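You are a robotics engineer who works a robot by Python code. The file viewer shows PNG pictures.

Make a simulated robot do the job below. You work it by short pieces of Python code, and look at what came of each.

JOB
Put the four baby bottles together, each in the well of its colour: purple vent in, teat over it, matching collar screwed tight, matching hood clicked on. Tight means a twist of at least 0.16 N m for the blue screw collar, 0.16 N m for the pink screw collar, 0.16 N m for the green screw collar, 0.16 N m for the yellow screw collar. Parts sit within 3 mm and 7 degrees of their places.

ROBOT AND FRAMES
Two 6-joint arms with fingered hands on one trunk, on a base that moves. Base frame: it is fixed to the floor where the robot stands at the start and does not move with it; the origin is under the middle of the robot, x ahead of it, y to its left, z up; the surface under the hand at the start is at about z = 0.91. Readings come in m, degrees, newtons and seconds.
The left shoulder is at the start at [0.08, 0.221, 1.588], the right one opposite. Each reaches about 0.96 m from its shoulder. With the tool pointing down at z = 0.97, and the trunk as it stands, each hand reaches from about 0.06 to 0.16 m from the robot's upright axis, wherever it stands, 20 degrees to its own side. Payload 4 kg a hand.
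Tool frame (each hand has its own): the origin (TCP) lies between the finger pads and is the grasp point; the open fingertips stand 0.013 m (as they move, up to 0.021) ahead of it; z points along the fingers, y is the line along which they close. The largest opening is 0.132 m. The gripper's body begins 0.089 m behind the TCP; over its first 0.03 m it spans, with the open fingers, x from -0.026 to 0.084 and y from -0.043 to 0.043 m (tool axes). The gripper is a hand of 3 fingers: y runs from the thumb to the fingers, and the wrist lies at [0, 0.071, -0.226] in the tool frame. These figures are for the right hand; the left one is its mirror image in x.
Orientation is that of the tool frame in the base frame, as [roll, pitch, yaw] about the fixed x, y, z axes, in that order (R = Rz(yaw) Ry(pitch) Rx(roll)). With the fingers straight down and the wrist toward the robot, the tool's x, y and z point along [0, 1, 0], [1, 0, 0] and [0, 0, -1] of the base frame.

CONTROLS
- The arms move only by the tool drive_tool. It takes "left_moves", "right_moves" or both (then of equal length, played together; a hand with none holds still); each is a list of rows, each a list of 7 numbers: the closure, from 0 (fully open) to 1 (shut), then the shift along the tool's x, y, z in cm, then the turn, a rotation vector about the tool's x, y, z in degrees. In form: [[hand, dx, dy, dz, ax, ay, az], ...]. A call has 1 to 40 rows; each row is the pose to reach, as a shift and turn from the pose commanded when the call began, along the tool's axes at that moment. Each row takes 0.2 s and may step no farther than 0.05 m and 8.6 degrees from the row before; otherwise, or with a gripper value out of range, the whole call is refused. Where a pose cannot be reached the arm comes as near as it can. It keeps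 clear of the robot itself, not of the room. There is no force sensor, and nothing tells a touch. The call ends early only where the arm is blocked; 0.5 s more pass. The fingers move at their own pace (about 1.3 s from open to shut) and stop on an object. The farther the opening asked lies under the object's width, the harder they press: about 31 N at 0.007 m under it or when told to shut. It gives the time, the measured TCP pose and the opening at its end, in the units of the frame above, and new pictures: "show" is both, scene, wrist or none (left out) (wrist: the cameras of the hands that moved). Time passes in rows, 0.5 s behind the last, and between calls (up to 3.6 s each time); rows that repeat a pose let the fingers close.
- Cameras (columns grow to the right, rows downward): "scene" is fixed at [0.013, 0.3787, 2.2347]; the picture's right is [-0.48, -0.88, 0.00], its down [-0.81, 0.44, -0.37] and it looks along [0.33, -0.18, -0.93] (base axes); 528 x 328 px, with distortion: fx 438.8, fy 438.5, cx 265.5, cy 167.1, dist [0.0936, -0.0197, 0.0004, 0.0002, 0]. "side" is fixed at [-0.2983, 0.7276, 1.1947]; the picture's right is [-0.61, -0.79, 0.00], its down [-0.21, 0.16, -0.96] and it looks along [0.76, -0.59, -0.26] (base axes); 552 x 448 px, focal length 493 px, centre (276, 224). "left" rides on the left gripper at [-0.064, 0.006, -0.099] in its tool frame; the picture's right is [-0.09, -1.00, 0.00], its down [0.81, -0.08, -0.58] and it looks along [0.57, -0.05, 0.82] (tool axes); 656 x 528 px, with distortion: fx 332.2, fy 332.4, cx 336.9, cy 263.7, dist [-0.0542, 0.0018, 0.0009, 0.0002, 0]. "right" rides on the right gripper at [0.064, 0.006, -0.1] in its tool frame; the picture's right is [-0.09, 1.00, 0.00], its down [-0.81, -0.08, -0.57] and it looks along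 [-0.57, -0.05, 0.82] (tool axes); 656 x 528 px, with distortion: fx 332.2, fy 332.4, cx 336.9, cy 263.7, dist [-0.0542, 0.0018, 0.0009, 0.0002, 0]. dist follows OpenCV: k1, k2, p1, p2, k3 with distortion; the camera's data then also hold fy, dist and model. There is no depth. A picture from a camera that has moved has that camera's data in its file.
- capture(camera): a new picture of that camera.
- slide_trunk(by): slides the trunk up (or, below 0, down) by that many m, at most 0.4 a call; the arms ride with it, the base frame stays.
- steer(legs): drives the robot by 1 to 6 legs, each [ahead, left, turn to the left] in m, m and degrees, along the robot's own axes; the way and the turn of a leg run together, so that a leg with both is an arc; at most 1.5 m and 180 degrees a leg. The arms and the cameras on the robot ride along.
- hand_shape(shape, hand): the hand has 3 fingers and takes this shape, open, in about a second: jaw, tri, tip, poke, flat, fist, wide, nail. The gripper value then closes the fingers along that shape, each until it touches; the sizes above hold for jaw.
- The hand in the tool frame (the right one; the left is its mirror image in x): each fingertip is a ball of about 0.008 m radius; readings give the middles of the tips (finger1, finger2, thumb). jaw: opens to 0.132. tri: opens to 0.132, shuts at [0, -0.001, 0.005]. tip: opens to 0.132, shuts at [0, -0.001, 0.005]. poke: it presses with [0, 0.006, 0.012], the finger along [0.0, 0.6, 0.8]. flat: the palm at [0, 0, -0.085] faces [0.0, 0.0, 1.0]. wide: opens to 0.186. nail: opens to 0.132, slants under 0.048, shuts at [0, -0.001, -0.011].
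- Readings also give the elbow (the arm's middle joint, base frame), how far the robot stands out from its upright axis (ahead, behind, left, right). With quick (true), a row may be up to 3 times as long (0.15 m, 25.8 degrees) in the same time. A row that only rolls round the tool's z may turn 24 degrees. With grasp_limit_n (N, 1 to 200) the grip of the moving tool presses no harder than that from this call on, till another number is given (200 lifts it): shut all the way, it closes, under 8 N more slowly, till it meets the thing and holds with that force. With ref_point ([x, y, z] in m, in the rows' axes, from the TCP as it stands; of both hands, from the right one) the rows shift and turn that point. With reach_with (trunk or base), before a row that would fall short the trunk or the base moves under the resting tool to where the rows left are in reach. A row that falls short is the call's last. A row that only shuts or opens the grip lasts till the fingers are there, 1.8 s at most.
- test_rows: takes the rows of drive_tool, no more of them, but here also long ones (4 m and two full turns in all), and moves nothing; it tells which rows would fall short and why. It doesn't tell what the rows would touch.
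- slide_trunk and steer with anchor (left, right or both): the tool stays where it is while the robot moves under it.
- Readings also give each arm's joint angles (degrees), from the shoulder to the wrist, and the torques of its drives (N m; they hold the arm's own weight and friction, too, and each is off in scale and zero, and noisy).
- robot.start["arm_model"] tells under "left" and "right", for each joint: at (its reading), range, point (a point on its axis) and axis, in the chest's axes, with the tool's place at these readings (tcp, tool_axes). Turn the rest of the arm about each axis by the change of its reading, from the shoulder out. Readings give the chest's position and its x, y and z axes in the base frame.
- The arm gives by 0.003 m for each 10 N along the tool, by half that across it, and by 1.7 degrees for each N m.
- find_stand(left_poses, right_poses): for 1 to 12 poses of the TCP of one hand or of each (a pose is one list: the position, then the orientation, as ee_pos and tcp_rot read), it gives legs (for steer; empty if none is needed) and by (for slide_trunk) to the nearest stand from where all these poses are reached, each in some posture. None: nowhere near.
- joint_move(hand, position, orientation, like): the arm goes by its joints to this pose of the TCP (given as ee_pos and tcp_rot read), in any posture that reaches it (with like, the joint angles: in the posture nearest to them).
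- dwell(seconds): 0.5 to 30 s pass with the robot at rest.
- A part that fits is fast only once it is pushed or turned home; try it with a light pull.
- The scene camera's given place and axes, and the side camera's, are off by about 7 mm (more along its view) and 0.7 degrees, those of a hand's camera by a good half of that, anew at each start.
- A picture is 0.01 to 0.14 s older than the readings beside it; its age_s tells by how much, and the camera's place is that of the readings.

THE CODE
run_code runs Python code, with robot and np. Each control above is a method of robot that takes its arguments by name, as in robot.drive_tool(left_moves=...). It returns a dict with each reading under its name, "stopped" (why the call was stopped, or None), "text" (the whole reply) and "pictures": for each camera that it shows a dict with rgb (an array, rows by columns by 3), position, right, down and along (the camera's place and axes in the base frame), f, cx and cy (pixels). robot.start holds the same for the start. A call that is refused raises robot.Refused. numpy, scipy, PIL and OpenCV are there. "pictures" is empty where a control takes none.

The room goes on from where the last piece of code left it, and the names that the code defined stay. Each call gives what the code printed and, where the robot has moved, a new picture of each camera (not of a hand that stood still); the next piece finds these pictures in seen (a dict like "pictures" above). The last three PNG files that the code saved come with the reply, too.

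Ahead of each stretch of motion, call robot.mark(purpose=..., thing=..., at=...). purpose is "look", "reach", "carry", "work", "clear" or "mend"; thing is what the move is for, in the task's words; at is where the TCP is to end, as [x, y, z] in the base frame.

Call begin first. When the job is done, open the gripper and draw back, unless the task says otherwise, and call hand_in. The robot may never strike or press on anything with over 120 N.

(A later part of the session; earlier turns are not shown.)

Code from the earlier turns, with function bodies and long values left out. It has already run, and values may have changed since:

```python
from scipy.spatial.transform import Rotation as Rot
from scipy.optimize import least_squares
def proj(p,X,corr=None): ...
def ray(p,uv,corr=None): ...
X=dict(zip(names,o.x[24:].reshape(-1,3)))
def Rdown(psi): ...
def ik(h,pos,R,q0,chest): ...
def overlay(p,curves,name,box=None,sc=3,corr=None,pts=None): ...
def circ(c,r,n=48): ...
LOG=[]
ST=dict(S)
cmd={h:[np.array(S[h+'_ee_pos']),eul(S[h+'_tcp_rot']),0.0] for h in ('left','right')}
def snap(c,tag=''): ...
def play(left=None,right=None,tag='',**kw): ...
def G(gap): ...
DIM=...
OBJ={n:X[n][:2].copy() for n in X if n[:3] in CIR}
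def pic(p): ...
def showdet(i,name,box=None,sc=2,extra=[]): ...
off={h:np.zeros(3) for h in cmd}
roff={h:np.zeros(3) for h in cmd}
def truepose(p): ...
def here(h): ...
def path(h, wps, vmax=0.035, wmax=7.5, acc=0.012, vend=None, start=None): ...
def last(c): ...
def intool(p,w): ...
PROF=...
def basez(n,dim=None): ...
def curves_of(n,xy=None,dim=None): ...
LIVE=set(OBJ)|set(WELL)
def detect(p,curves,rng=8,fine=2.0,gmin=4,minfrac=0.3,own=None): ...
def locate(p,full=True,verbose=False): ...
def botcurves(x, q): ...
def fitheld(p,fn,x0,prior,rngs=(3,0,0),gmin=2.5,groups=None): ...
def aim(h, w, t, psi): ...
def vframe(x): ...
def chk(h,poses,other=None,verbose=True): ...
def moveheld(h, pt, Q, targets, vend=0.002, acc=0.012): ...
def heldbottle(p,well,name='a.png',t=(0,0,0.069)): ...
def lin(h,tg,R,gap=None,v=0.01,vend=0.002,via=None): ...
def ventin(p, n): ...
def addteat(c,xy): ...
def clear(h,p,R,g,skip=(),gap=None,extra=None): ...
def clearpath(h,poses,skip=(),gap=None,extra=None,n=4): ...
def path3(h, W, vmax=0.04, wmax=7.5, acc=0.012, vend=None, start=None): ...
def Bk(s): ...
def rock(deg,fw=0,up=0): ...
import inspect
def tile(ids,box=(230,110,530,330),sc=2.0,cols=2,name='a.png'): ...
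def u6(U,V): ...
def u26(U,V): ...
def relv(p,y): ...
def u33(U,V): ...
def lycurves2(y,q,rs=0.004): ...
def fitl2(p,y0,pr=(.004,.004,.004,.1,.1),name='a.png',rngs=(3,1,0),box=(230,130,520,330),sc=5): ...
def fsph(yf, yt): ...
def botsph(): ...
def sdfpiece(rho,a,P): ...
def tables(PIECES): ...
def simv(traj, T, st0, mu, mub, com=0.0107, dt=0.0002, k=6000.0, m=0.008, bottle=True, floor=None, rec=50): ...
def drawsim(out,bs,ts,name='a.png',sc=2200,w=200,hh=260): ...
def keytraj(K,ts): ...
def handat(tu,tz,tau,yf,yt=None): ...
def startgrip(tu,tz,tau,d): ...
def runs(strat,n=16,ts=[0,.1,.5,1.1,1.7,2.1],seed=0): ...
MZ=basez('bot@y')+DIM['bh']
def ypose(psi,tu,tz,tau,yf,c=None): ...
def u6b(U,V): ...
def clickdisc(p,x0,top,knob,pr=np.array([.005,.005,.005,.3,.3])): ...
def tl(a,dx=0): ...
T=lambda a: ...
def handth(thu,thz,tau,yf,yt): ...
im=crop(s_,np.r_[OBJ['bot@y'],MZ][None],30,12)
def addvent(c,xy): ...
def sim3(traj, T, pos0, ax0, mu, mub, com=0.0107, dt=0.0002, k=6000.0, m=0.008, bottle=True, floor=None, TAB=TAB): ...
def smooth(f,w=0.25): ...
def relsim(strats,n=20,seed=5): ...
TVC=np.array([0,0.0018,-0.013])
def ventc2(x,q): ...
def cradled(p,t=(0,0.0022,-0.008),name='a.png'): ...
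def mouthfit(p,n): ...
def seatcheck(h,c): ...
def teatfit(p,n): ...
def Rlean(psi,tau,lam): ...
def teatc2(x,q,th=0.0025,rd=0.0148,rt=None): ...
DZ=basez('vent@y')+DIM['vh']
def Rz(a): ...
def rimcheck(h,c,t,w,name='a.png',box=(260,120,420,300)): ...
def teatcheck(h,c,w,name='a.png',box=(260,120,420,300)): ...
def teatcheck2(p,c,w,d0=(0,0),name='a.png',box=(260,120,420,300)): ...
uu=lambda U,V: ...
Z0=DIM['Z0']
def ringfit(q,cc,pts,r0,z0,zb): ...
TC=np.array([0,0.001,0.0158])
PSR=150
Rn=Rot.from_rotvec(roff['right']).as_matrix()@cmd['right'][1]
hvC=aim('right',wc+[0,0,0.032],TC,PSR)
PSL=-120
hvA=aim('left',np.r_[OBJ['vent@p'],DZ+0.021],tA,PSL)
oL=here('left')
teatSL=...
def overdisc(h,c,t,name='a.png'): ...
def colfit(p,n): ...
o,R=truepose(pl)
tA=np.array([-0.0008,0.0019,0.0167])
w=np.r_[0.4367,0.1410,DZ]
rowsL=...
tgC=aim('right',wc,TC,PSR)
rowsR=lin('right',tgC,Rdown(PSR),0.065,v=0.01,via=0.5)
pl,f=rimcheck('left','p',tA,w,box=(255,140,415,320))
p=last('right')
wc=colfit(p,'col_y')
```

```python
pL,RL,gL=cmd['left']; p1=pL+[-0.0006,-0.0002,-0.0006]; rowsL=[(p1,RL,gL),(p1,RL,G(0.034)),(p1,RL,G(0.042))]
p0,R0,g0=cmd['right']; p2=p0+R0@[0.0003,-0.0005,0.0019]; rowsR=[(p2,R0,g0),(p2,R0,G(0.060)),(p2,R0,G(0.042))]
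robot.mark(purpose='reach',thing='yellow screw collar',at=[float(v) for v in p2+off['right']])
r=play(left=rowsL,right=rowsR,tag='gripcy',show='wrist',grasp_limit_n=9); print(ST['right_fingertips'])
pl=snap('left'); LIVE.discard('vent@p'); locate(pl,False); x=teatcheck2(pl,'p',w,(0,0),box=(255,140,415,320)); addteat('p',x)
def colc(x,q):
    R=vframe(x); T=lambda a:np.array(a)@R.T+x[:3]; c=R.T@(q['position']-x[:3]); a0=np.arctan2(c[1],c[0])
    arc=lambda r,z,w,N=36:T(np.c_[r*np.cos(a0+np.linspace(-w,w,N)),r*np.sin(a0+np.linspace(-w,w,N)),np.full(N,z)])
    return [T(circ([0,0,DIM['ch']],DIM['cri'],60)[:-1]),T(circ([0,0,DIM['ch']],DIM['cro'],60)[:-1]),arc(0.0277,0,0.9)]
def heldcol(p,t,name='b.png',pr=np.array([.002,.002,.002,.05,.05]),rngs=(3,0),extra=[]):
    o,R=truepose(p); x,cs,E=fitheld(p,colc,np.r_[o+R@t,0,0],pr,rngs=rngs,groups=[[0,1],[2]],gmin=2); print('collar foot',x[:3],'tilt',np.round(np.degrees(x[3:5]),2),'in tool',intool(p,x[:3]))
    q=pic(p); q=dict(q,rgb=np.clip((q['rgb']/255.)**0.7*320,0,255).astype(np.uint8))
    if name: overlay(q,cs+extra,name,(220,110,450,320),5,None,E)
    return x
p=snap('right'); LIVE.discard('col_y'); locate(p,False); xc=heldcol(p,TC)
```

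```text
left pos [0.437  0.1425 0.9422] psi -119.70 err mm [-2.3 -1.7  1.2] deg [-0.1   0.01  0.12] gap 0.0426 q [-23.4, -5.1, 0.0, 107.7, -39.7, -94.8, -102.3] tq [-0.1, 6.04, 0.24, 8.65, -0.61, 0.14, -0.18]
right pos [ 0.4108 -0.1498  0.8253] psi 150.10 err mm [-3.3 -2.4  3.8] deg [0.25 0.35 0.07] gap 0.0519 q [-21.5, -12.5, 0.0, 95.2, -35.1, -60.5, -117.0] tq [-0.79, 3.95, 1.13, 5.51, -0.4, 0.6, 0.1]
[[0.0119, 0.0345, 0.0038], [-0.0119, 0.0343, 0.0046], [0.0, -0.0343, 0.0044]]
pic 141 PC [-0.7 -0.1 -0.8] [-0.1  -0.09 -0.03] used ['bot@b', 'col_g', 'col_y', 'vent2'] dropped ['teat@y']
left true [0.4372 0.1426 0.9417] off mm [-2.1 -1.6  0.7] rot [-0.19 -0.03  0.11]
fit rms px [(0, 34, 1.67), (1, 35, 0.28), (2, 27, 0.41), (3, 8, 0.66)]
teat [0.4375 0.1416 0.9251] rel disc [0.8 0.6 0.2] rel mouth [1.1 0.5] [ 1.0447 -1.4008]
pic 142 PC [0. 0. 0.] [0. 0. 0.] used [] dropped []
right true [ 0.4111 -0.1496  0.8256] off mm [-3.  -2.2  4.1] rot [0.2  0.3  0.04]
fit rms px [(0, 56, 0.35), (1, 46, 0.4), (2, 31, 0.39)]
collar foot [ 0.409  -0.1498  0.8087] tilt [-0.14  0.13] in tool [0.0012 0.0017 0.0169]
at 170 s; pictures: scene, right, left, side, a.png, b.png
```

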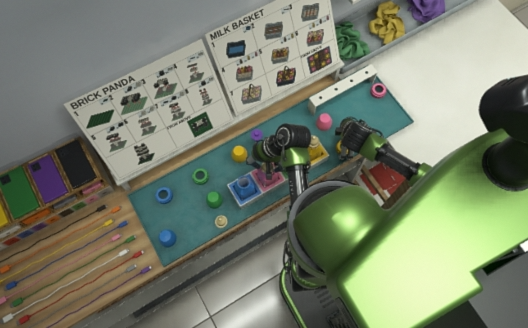

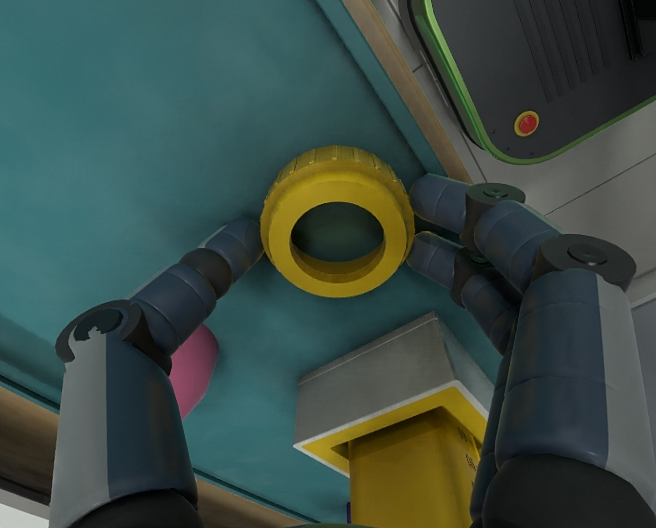

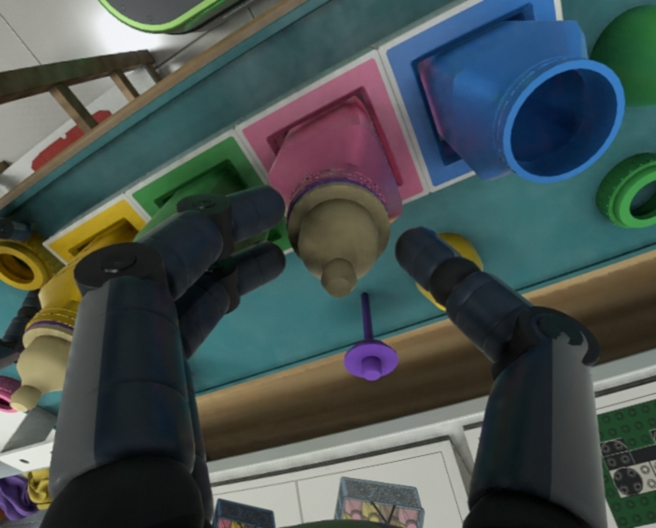

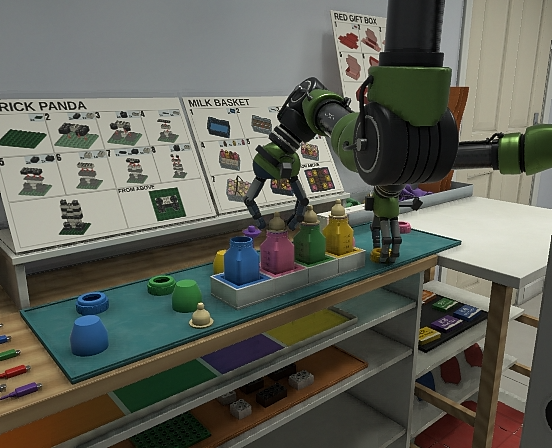

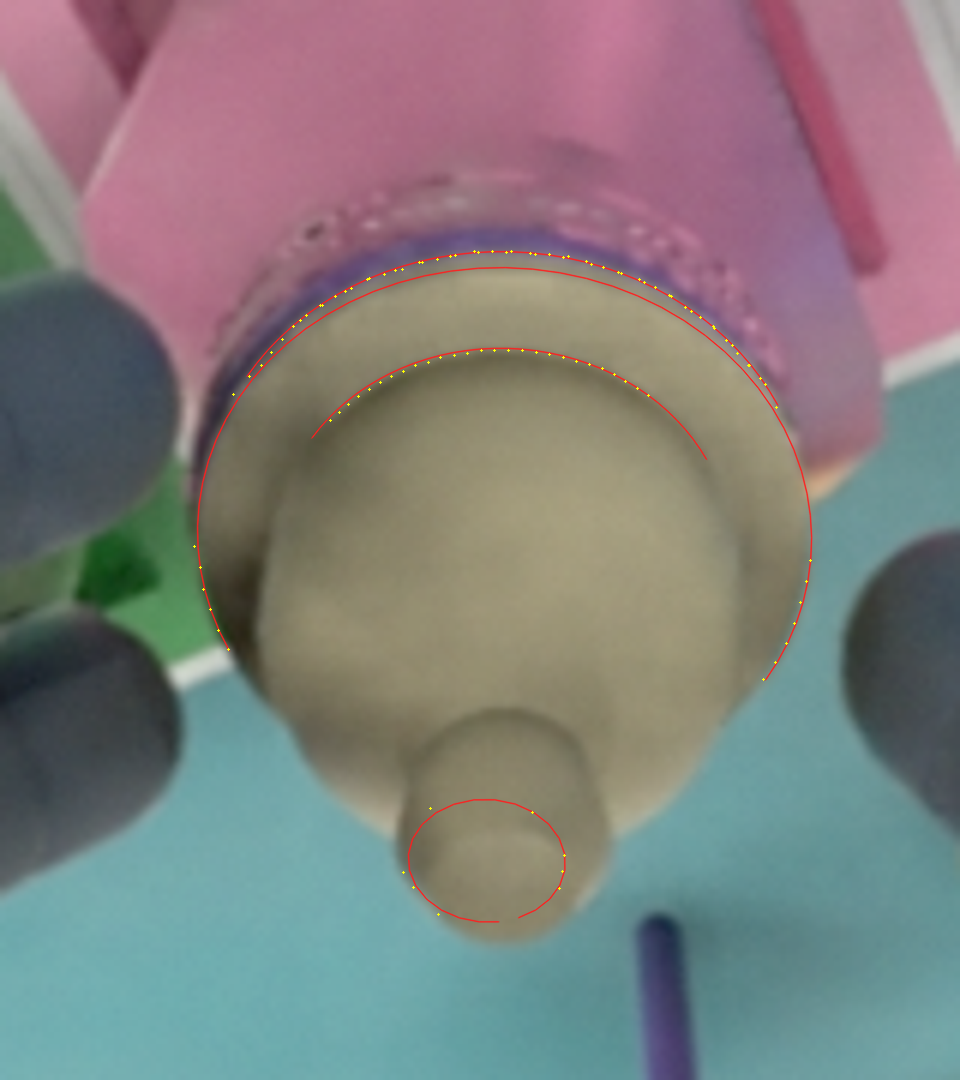

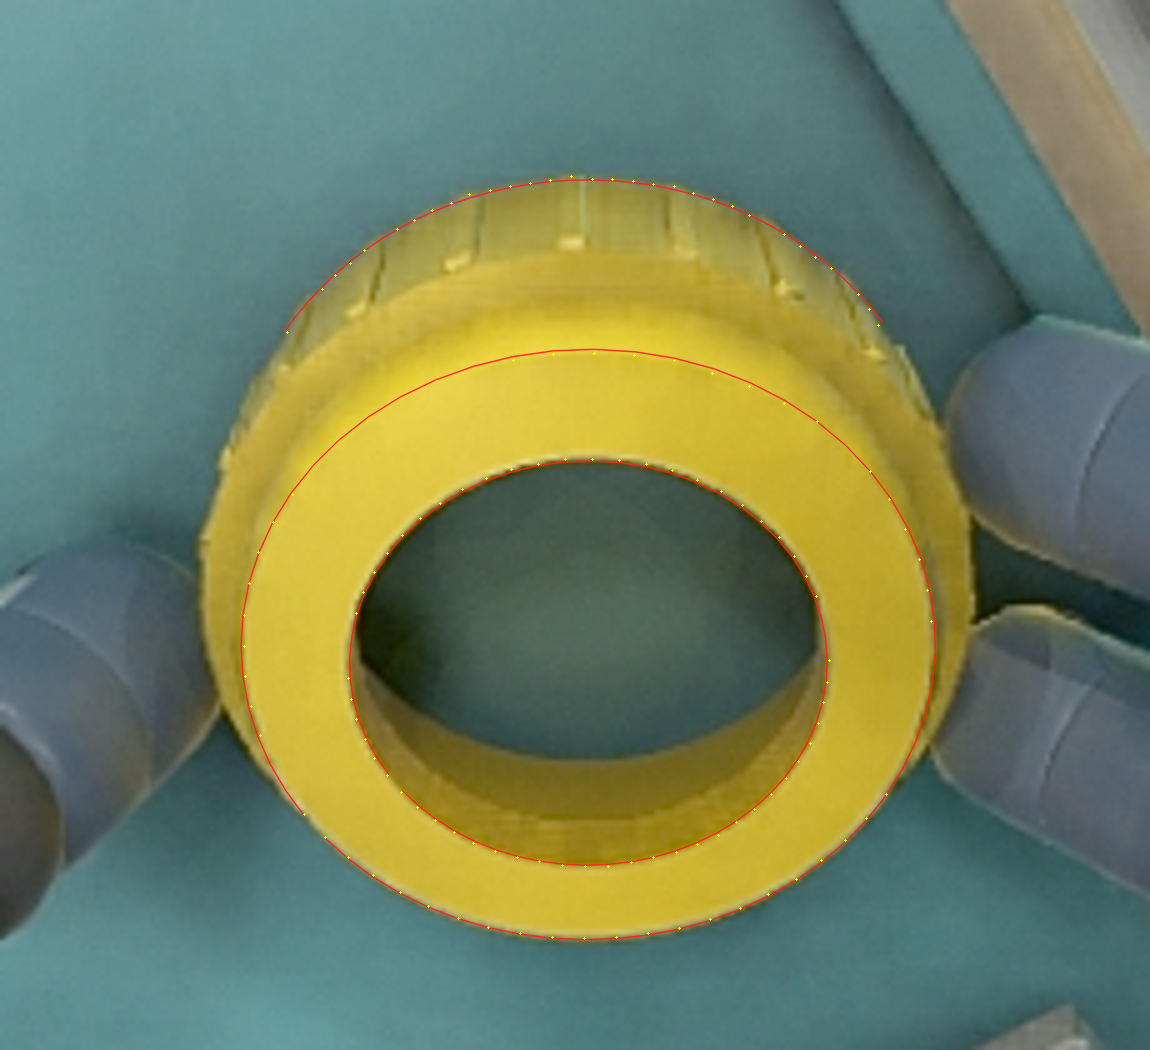

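```python
tC=intool(p,xc[:3]); h='left'; PSL=-112
w2=np.r_[OBJ['vent2'],Z0+DIM['vh']]; D=clear(h,aim(h,w2,TVC,PSL),Rdown(PSL),G(0.048)); print([(k,round(1e3*v,1)) for k,v in sorted(D.items(),key=lambda a:a[1])[:4]])
hv=aim(h,w2,TVC+[0,0,0.036],PSL); o=here(h)
rows=path(h,[(o+[0.002,0,0.050],-119,0.048,0.02,0.025),(hv+[-0.03,0.008,0.068],PSL,0.048,0.04,0.04),(hv,PSL,0.048,0,0.025)],vmax=0.045)
ok=chk(h,rows); c_=clearpath(h,rows)
if ok and c_>0.003:
    robot.mark(purpose='reach',thing='purple vent',at=[float(v) for v in aim(h,w2,TVC,PSL)])
    r=play(left=rows,tag='overv2',show='wrist')
    pl=last('left'); locate(pl,False); w=ventin(pl,'vent2'); print(w-w2); showdet(pl['id'],'a.png',None,1.6)
```

```text
[('vent2', 10.9), ('hood_y', 25.3), ('shelf', 29.7), ('board', 37.8)]
left 11 rows; joint margin 13 at 3 arm gap 0.135 q end [-20.  20.   0.  70. -40. -89. -92.]
clear mm [('teat@p', 5.9), ('obs@p', 10.7), ('vent2', 15.2), ('teat@g', 25.8)]
left pos [0.5762 0.1101 0.9067] psi -112.00 err mm [-0.7 -0.5  0.4] deg [-0.06  0.02  0.11] gap 0.0473 q [-20.7, 18.8, 0.0, 72.5, -40.0, -90.1, -91.9] tq [-0.43, 12.91, 0.2, 8.62, -0.66, 0.12, -0.17]
pic 143 PC [-0.3 -0.2  0.3] [-0.16  0.    0.03] used ['hood_y', 'vent2'] dropped []
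left true [0.5753 0.1101 0.908 ] off mm [-1.6 -0.5  1.6] rot [-0.32  0.04  0.12]
fit rms px [(0, 56, 0.24)]
vent2 disc [0.5742 0.1073 0.8839] in tool [0.0001 0.003  0.0241]
[ 0.0001 -0.     -0.0001]
at 173 s; pictures: scene, right, left, side, a.png
```

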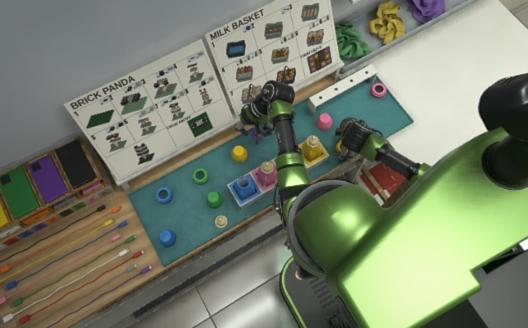

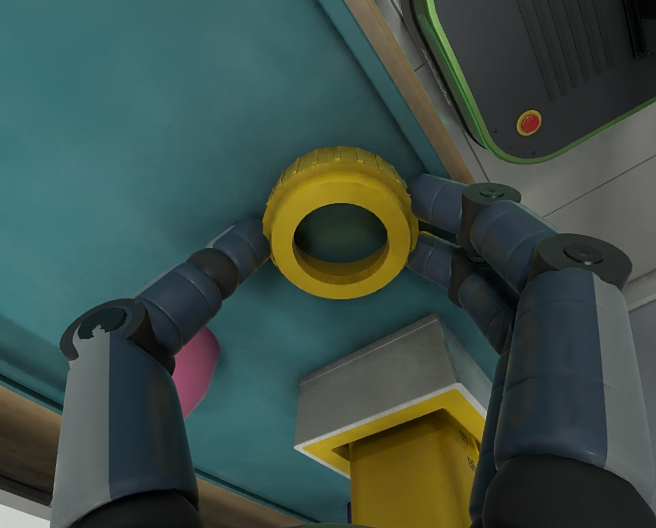

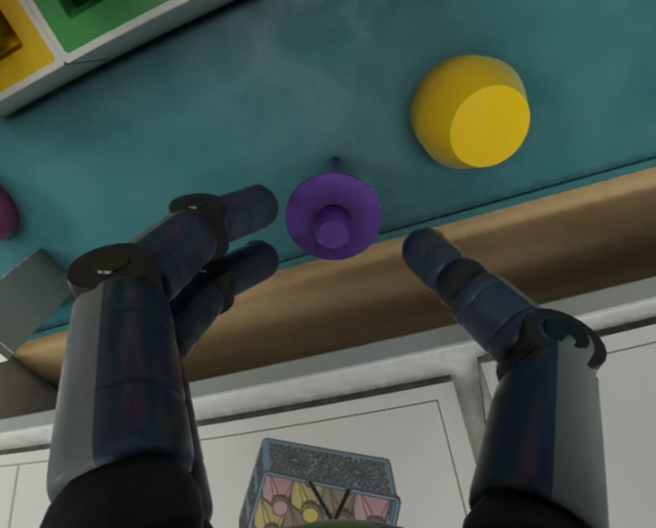

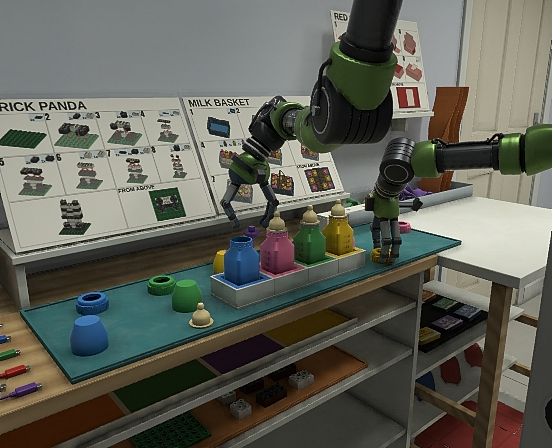

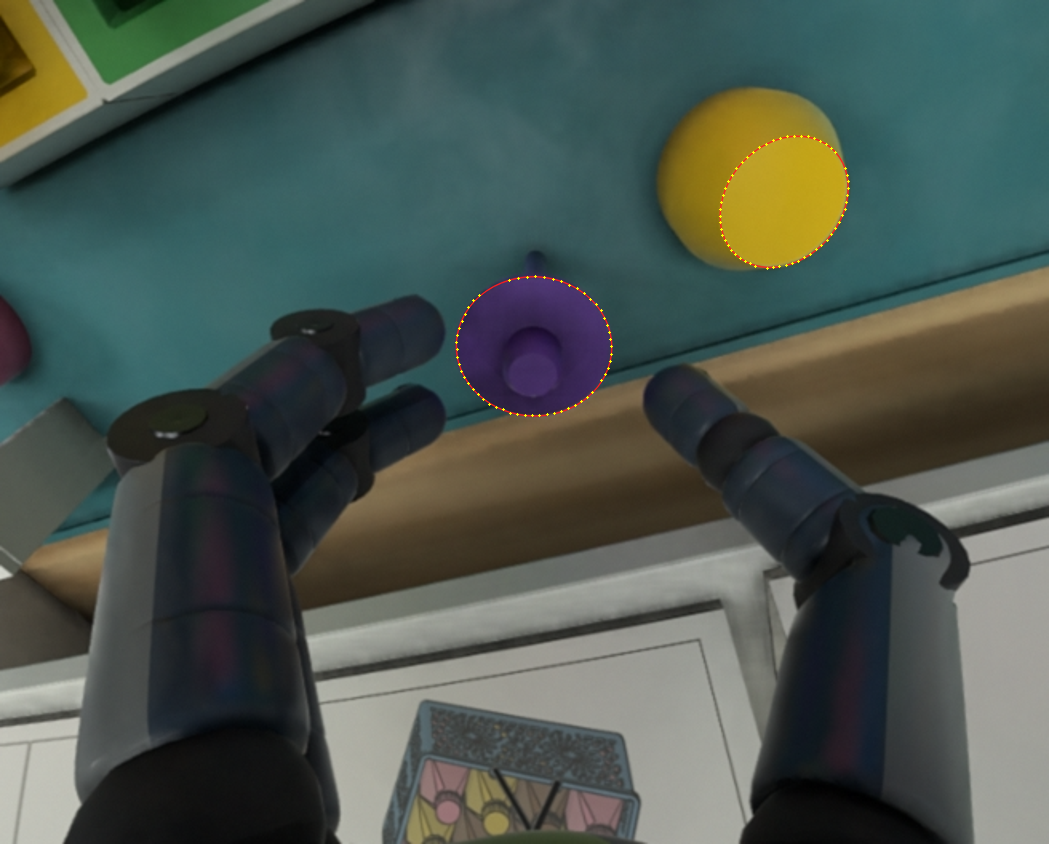

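```python
tg=aim(h,w,TVC,PSL)
rows=lin(h,tg,Rdown(PSL),0.048,v=0.012,via=0.4)
r=play(left=rows,tag='atv2',show='wrist')
pl=last('left'); locate(pl,False); w2=ventin(pl,'vent2'); print(w2-w)
p=snap('right'); locate(p,False); print(ST['right_fingertips']); xc=heldcol(p,tC)
```

```text
left pos [0.5755 0.1084 0.8713] psi -112.10 err mm [-1.  -1.1  2. ] deg [ 0.32 -0.22  0.02] gap 0.0473 q [-21.0, 19.8, 0.0, 64.7, -40.7, -85.2, -87.3] tq [-0.13, 14.02, 0.21, 8.05, -0.65, 0.08, -0.13]
pic 144 PC [ 0.4 -0.2  0.1] [-0.3  -0.04  0.01] used ['hood_y', 'vent2'] dropped []
left true [0.5753 0.1093 0.8715] off mm [-1.3 -0.2  2.2] rot [-0.08 -0.22  0.06]
fit rms px [(0, 49, 0.2)]
vent2 disc [0.5742 0.1073 0.8839] in tool [-0.0002  0.0021 -0.0125]
[ 0. -0.  0.]
pic 145 PC [0. 0. 0.] [0. 0. 0.] used [] dropped []
right true [ 0.4116 -0.1493  0.8246] off mm [-2.5 -1.8  3. ] rot [ 0.24 -0.04  0.12]
[[0.0125, 0.0345, 0.0047], [-0.0116, 0.0328, 0.0056], [0.0, -0.0319, 0.0035]]
fit rms px [(0, 57, 0.35), (1, 41, 0.42), (2, 32, 0.36)]
collar foot [ 0.4085 -0.149   0.8088] tilt [-0.17  0.08] in tool [0.0013 0.0028 0.0157]
at 174 s; pictures: scene, left, side, b.png
```

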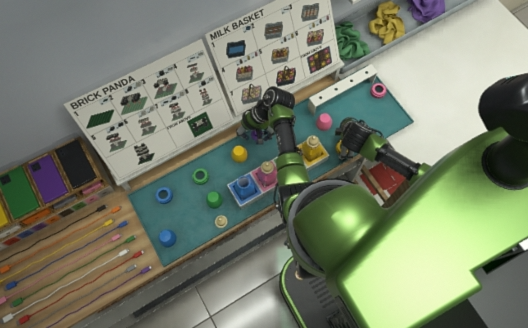

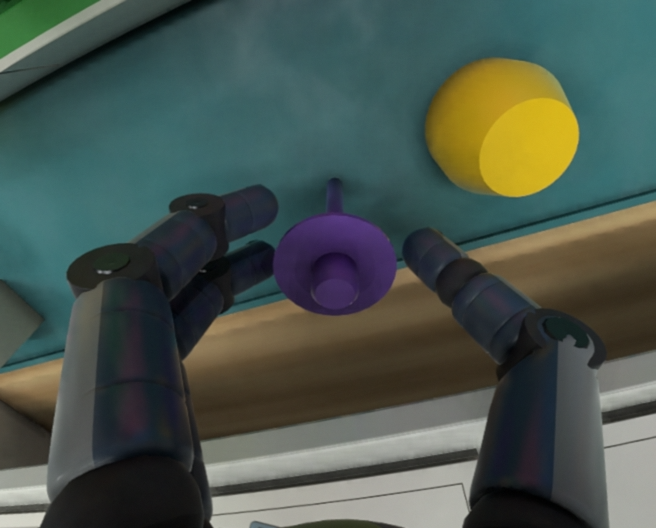

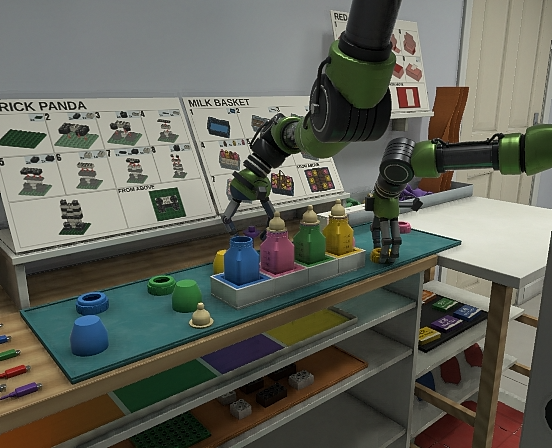

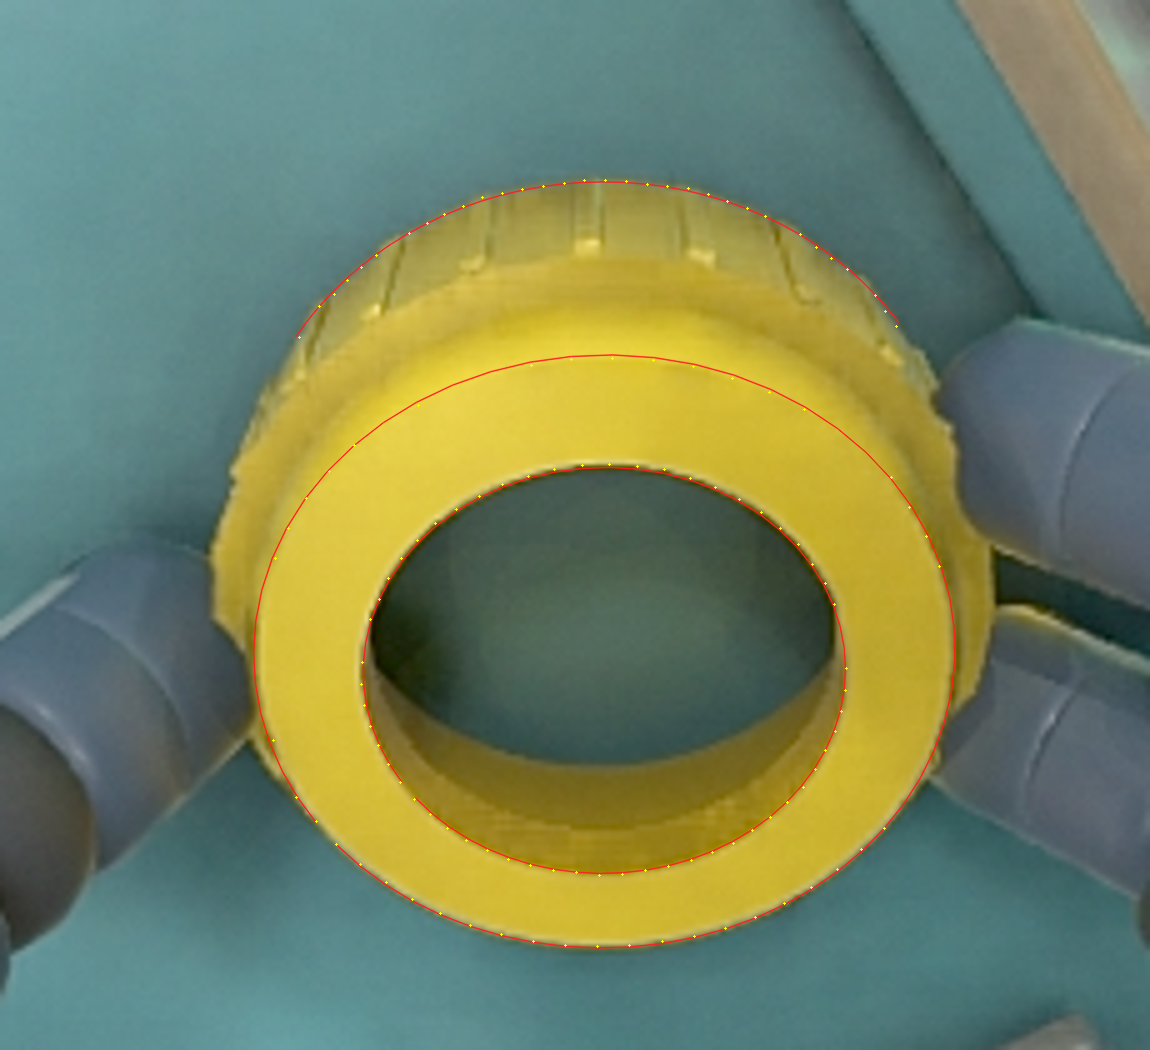

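```python
tC=intool(p,xc[:3])
p0,R0,g0=cmd[h]; p1=p0+[0,0,-0.0004]
rows=[(p1,R0,G(0.036)),(p1,R0,G(0.026)),(p1,R0,G(0.026))]+[(p1+[-a,0,b],R0,G(0.026)) for a,b in ((0,0.003),(0,0.007),(0.0,0.012),(0.001,0.019),(0.003,0.026),(0.004,0.030))]
robot.mark(purpose='carry',thing='purple vent',at=[float(v) for v in np.r_[OBJ['bot@b'],MZ+0.016]])
r=play(left=rows,tag='cradle2',show='wrist',grasp_limit_n=5); print(ST['left_fingertips'],ST['right_fingertips'])
LIVE.discard('vent2'); pl=snap('left'); locate(pl,False); x=cradled(pl,(0,0.0024,-0.0055))
```

```text
left pos [0.5724 0.1093 0.8997] psi -112.10 err mm [-0.1 -0.2  0.8] deg [ 0.23 -0.18  0.02] gap 0.0257 q [-21.2, 18.3, 0.0, 71.7, -40.5, -89.4, -90.6] tq [-0.49, 13.08, 0.17, 8.69, -0.65, -0.05, -0.2]
[[-0.0119, 0.0216, 0.0053], [0.0126, 0.0203, 0.006], [0.0005, -0.0216, 0.0039]] [[0.0125, 0.0345, 0.0047], [-0.0116, 0.0328, 0.0056], [0.0, -0.0319, 0.0035]]
pic 147 PC [-0.1 -0.1 -0.6] [-0.02  0.    0.  ] used ['hood_y'] dropped []
left true [0.5716 0.1087 0.8991] off mm [-1.  -0.7  0.2] rot [ 0.13 -0.18  0.01]
fit rms px [(0, 22, 0.31), (1, 12, 0.17), (2, 21, 0.19), (3, 10, 0.56), (4, 11, 0.87)]
disc [0.571  0.1061 0.9049] tilt [ 0.34 -0.33] in tool [ 0.0004  0.0027 -0.0058] stem tip [0.5714 0.1065 0.8299]
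at 177 s; pictures: scene, left, side, a.png
```

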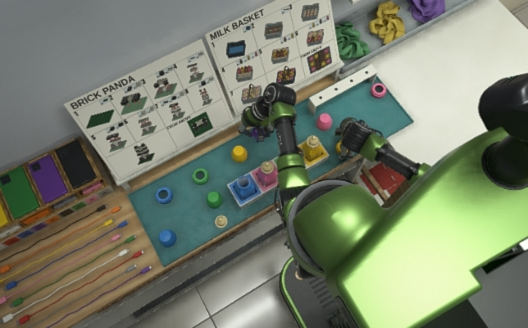

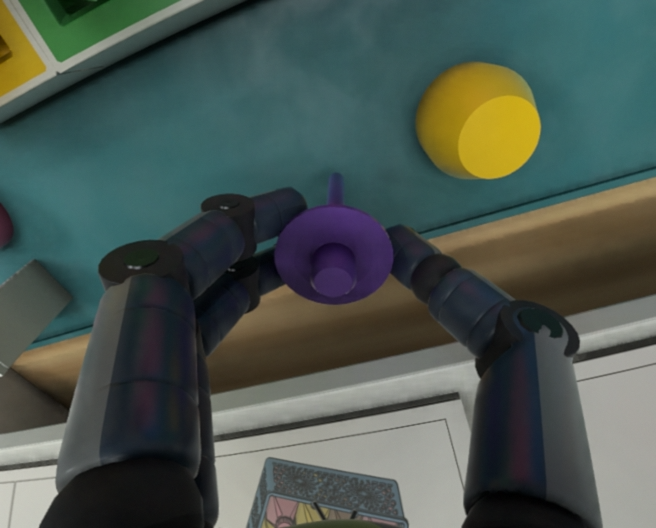

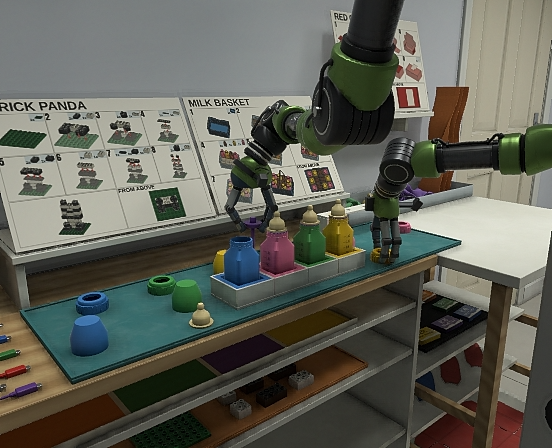

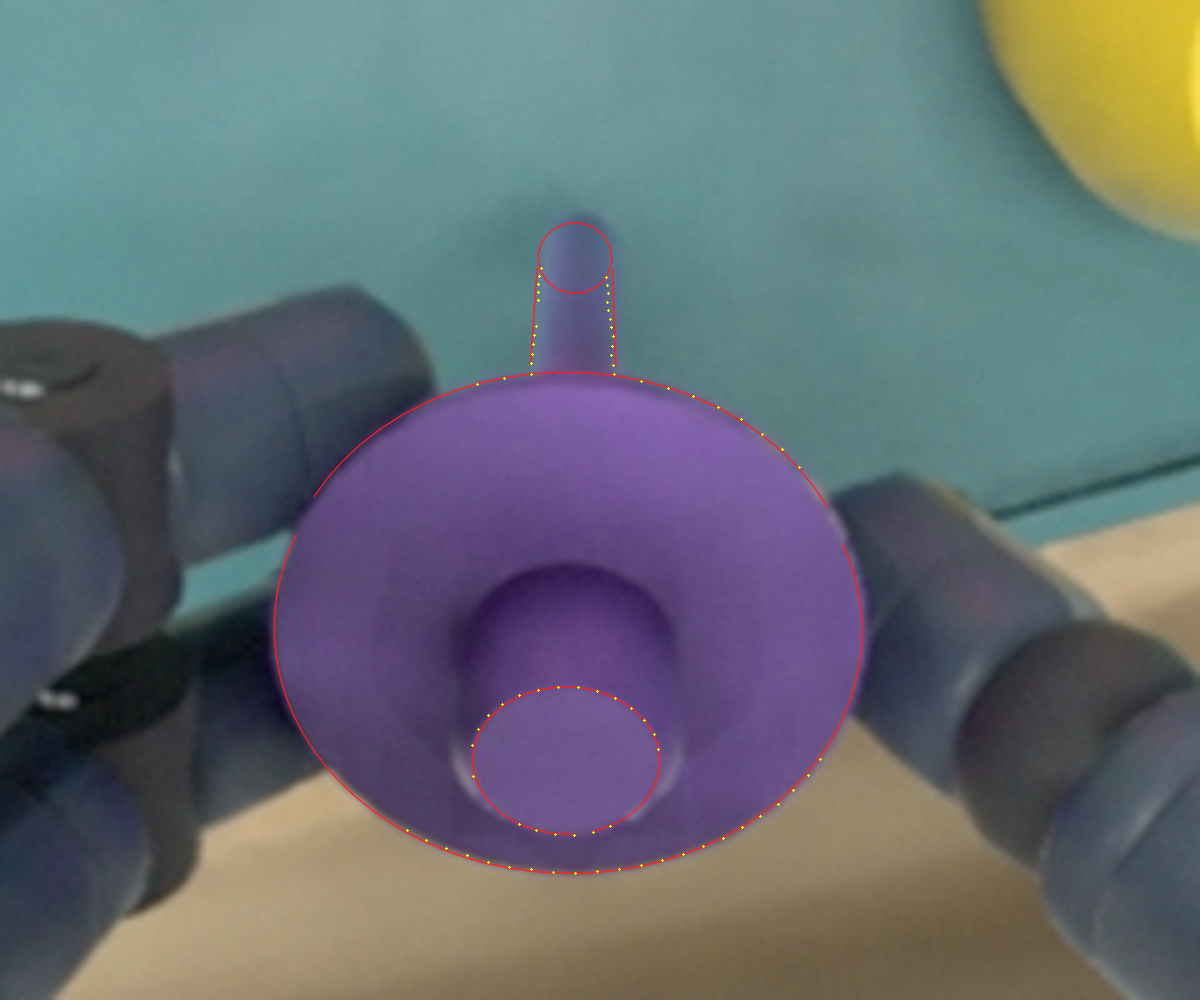

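```python
TV2=intool(pl,x[:3]); ventS=np.array([np.r_[TV2+[0,0,a],0.005] for a in np.linspace(0.012,0.073,10)])
wb=np.r_[OBJ['bot@b'],MZ]; PSL=-125; hvL=aim('left',wb+[0,0,0.085],TV2,PSL); oL=here('left')
rowsL=path('left',[(np.array([0.545,0.135,0.975]),-115,None,0.05,0.035),(np.array([0.485,0.215,1.004]),-122,None,0.04,0.04),(hvL,PSL,None,0,0.03)],vmax=0.04,acc=0.012)
def colS(t): return np.array([np.r_[t+np.array([0.0245*np.cos(a),0.0245*np.sin(a),-z]),0.003] for a in np.linspace(0,2*np.pi,17)[:-1] for z in (0.003,0.011)]+[np.r_[t+np.array([0.0185*np.cos(a),0.0185*np.sin(a),-0.0187]),0.002] for a in np.linspace(0,2*np.pi,17)[:-1]])
wy=np.r_[OBJ['bot@y'],MZ]; oR=here('right')
for PSR in (186,190,194):
    hv=aim('right',np.r_[wy[:2],0.946],tC,PSR)
    rowsR=path('right',[(oR+[0.002,0,0.03],150,None,0.02,0.02),(hv+[-0.018,-0.08,0.028],172,None,0.04,0.04),(hv+[0,0,0.028],PSR,None,0.012,0.03),(hv,PSR,None,0,0.012)],vmax=0.04)
    chk('right',rowsR,rowsL); clearpath('right',rowsR[1:],extra=colS(tC),gap=0.049)
chk('left',rowsL,rowsR); clearpath('left',rowsL,extra=ventS)
for z in (0.94,0.928):
    q=np.array(ST['right_joint angles']); out=[]
    for ps in range(150,215,4):
        q,e,m=ik('right',aim('right',np.r_[wy[:2],z-0.0157],tC,ps)-off['right'],Rdown(ps),q,np.array(ST['chest position'])); out.append((ps,round(m)))
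    q=np.array(ST['right_joint angles'])
    for ps in range(130,70,-4):
        q,e,m=ik('right',aim('right',np.r_[wy[:2],z-0.0157],tC,ps)-off['right'],Rdown(ps),q,np.array(ST['chest position'])); out.append((ps,round(m)))
    print(sorted(out))
```

```text
right 13 rows; joint margin 18 at 10 arm gap 0.115 q end [ -32.   -4.    0.  109.  -18.  -69. -153.]
clear mm [('teat@y', 7.6), ('mat', 8.9), ('obs@y', 23.2), ('wells', 34.0)]
right 14 rows; joint margin 13 at 11 arm gap 0.119 q end [ -31.   -4.    0.  109.  -15.  -68. -158.]
clear mm [('teat@y', 7.6), ('mat', 8.6), ('obs@y', 23.2), ('wells', 34.0)]
right 15 rows; joint margin 9 at 12 arm gap 0.123 q end [ -30.   -4.    0.  110.  -12.  -67. -163.]
clear mm [('teat@y', 7.6), ('mat', 8.5), ('obs@y', 23.2), ('wells', 34.0)]
left 11 rows; joint margin 19 at 4 arm gap 0.126 q end [  -8.   -7.    0.  120.  -35.  -92. -125.]
clear mm [('bot@b', 7.2), ('mat', 20.6), ('shelf', 43.4), ('hood_y', 43.7)]
[(74, -11), (78, -10), (82, -8), (86, -6), (90, -4), (94, -2), (98, 0), (102, 2), (106, 5), (110, 7), (114, 9), (118, 12), (122, 14), (126, 16), (130, 19), (150, 31), (154, 34), (158, 36), (162, 38), (166, 40), (170, 38), (174, 33), (178, 29), (182, 24), (186, 20), (190, 15), (194, 10), (198, 5), (202, -1), (206, -6), (210, -11), (214, -17)]
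[(74, -10), (78, -8), (82, -6), (86, -4), (90, -2), (94, 0), (98, 2), (102, 4), (106, 6), (110, 8), (114, 11), (118, 13), (122, 15), (126, 18), (130, 20), (150, 33), (154, 35), (158, 38), (162, 40), (166, 42), (170, 39), (174, 34), (178, 30), (182, 25), (186, 20), (190, 15), (194, 10), (198, 5), (202, 0), (206, -6), (210, -11), (214, -17)]
at 177 s; pictures: none, as the robot has not moved
```

```python
robot.mark(purpose='carry',thing='yellow screw collar',at=[float(v) for v in hv-[0,0,0.028]])
r=play(left=rowsL,right=rowsR,tag='cyovery',show='wrist'); print(ST['right_fingertips'])
pl=snap('left'); locate(pl,False); x=cradled(pl,TV2); wb=mouthfit(pl,'bot@b')
p=snap('right'); LIVE.discard('teat@y'); locate(p,False); LIVE.add('teat@y')
def neck(c): return [circ(np.r_[c[:2],MZ],DIM['bro']),circ(np.r_[c[:2],DZ+0.0348],0.0042)]
xc=heldcol(p,tC,extra=neck(wy)); print(wy)
```

```text
left pos [0.4338 0.2314 1.0033] psi -124.90 err mm [-0.4 -1.6  1.2] deg [-0.09 -0.15  0.11] gap 0.0257 q [-8.6, -8.1, 0.0, 121.1, -35.0, -92.1, -124.2] tq [-0.35, 5.37, 0.27, 8.11, -0.57, 0.3, -0.19]
right pos [ 0.4444 -0.034   0.9607] psi -166.10 err mm [-2.9 -3.8  2. ] deg [-0.08 -0.01  0.02] gap 0.0482 q [-30.2, -5.6, 0.0, 111.5, -11.5, -67.4, -163.0] tq [-1.1, 7.45, 0.37, 7.93, -0.14, 0.74, 0.11]
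[[0.0125, 0.0345, 0.0047], [-0.0116, 0.0328, 0.0056], [0.0, -0.0319, 0.0035]]
pic 150 PC [-0.4 -0.1 -0. ] [ 0.03  0.03 -0.06] used ['bot@b', 'col_g', 'col_p', 'hood_g'] dropped ['hood_y']
left true [0.4333 0.2309 1.0033] off mm [-0.9 -2.1  1.2] rot [-0.09 -0.12  0.07]
fit rms px [(0, 22, 0.15), (1, 12, 0.28), (2, 18, 0.85), (3, 12, 0.48), (4, 12, 0.55)]
disc [0.4317 0.2288 1.0095] tilt [0.63 0.01] in tool [-0.      0.0026 -0.0063] stem tip [0.4317 0.2297 0.9345]
bot@b seen at [0.432  0.2298] pts [57, 44] rms 0.21 map [0.4321 0.2298]
pic 151 PC [-0.2  0.6  0.2] [ 0.08  0.1  -0.01] used ['col_b', 'col_g', 'hood_b', 'hood_g', 'teat@g', 'teat@p', 'teatB'] dropped ['bot@b']
right true [ 0.4441 -0.0329  0.9608] off mm [-3.2 -2.6  2.2] rot [0.06 0.05 0.01]
fit rms px [(0, 58, 0.45), (1, 43, 0.38), (2, 26, 0.55)]
collar foot [ 0.4419 -0.0346  0.9447] tilt [ 0.48 -0.08] in tool [0.0011 0.0025 0.0161]
[ 0.4423 -0.034   0.9231]
at 180 s; pictures: scene, right, left, side, a.png, b.png
```

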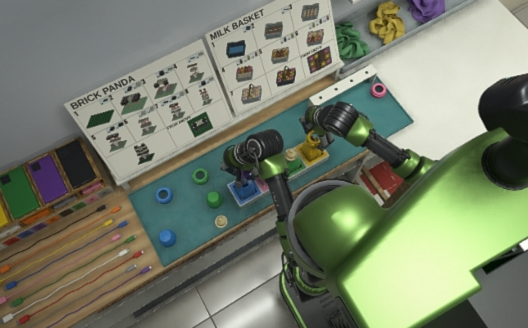

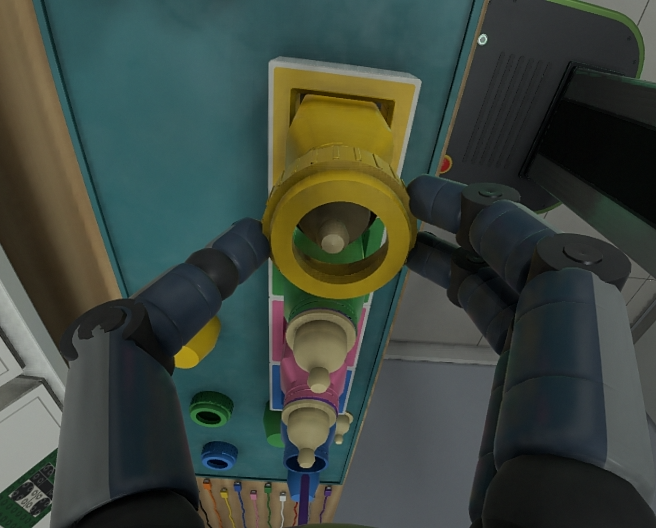

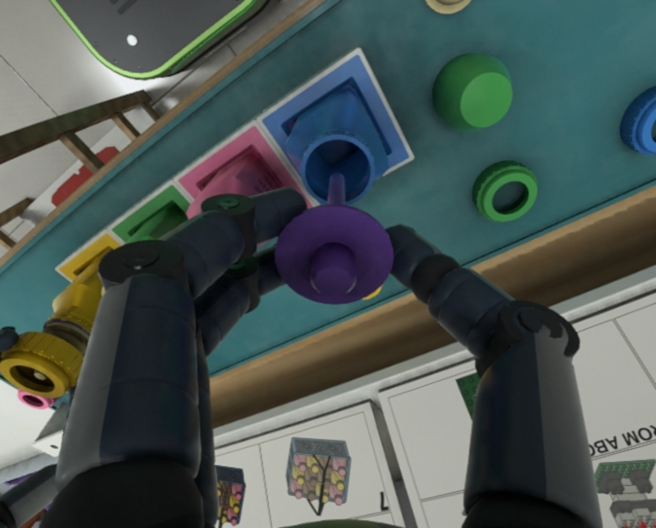

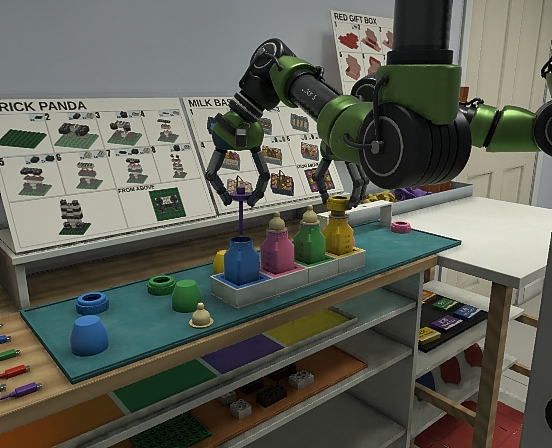

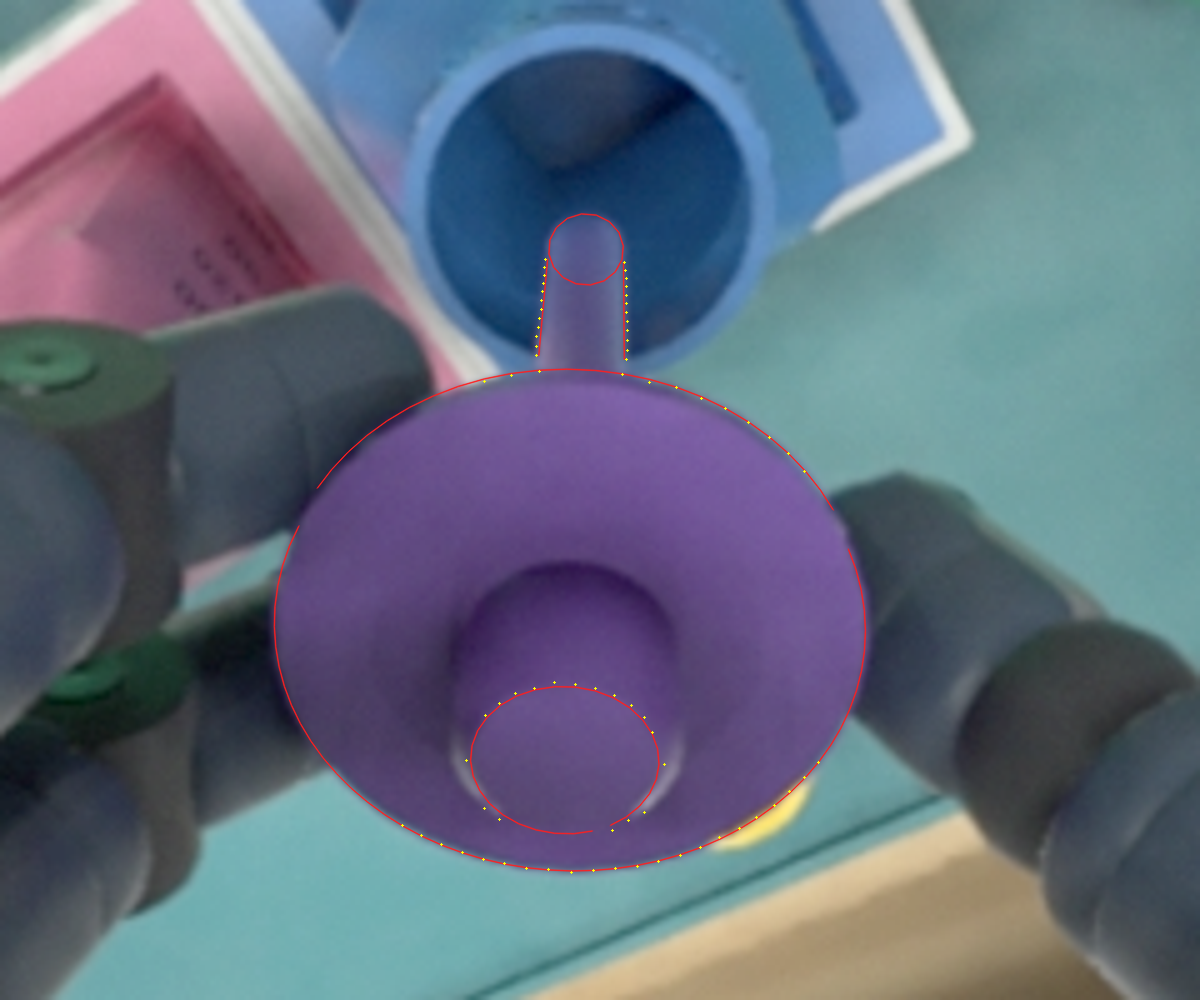

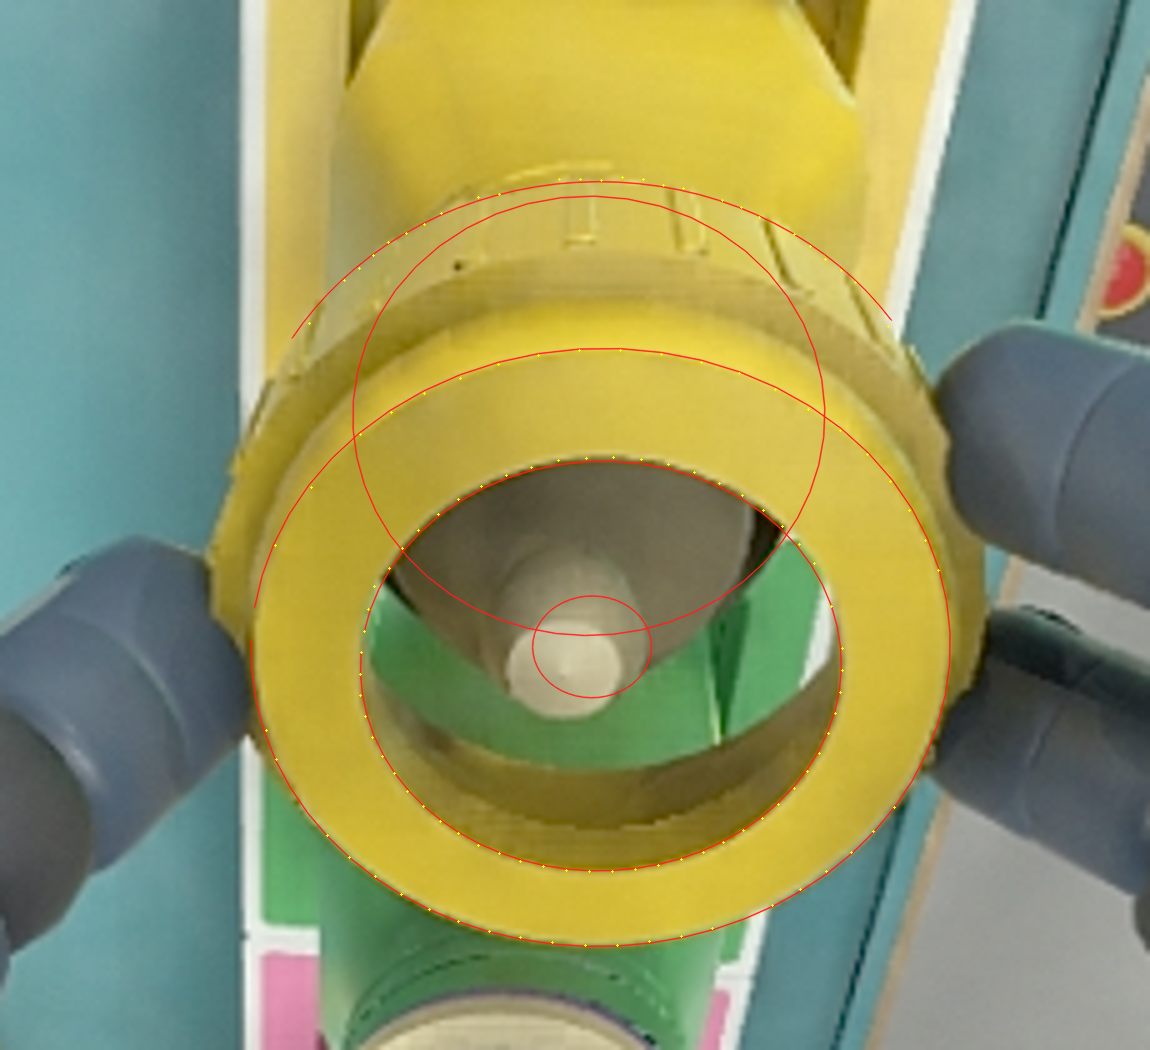

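```python
def triang(obs):
    A=np.zeros((3,3)); b=np.zeros(3); L=[]
    for i,uv in obs:
        q=pic(LOG[i]); d=np.array(ray(q,np.array(uv))).reshape(-1)[-3:]; d/=np.linalg.norm(d); M=np.eye(3)-np.outer(d,d); A+=M; b+=M@q['position']; L.append((M,q['position']))
    X=np.linalg.solve(A,b); return X,[round(1e3*float(np.linalg.norm(M@(X-c))),2) for M,c in L]
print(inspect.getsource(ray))
X,e=triang([(132,(260+(499+.5)/6-.5,120+(999+.5)/6-.5)),(151,(220+(564+.5)/5-.5,110+(668+.5)/5-.5))]); print(X,e,'rel mouth',np.round(1e3*(X-wy),1))
im=np.clip((p['rgb']/255.)**0.7*320,0,255).astype(np.uint8)
q=dict(pic(p),rgb=im); overlay(q,botcurves(np.r_[wy[:2],MZ-DIM['bh'],0,0,0.035] if False else None,q) if False else curves_of('wel_y')+curves_of('teat@g')+curves_of('teat@p'),'a.png',(240,40,440,480),3);
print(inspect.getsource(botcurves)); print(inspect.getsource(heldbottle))
```

```text
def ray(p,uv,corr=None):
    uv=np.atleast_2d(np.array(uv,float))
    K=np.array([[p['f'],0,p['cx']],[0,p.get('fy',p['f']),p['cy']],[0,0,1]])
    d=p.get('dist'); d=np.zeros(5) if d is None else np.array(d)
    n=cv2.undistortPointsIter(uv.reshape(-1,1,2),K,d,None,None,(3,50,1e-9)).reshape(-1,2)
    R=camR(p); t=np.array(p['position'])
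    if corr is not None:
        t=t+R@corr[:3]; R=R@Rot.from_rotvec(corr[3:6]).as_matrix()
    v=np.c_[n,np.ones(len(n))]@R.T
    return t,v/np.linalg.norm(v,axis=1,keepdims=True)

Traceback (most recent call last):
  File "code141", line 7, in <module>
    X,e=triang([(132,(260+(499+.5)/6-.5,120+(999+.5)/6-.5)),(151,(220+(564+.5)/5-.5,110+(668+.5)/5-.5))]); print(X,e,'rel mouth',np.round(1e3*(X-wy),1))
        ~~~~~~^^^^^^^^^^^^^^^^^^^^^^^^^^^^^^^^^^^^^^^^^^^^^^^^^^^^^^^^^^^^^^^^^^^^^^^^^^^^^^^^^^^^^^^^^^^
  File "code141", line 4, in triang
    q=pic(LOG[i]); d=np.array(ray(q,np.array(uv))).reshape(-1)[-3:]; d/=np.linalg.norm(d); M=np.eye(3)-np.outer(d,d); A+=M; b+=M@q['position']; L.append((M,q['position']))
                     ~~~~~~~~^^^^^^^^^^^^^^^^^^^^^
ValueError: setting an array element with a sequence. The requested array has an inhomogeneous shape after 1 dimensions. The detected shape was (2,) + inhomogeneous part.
at 180 s; pictures: none, as the robot has not moved
```

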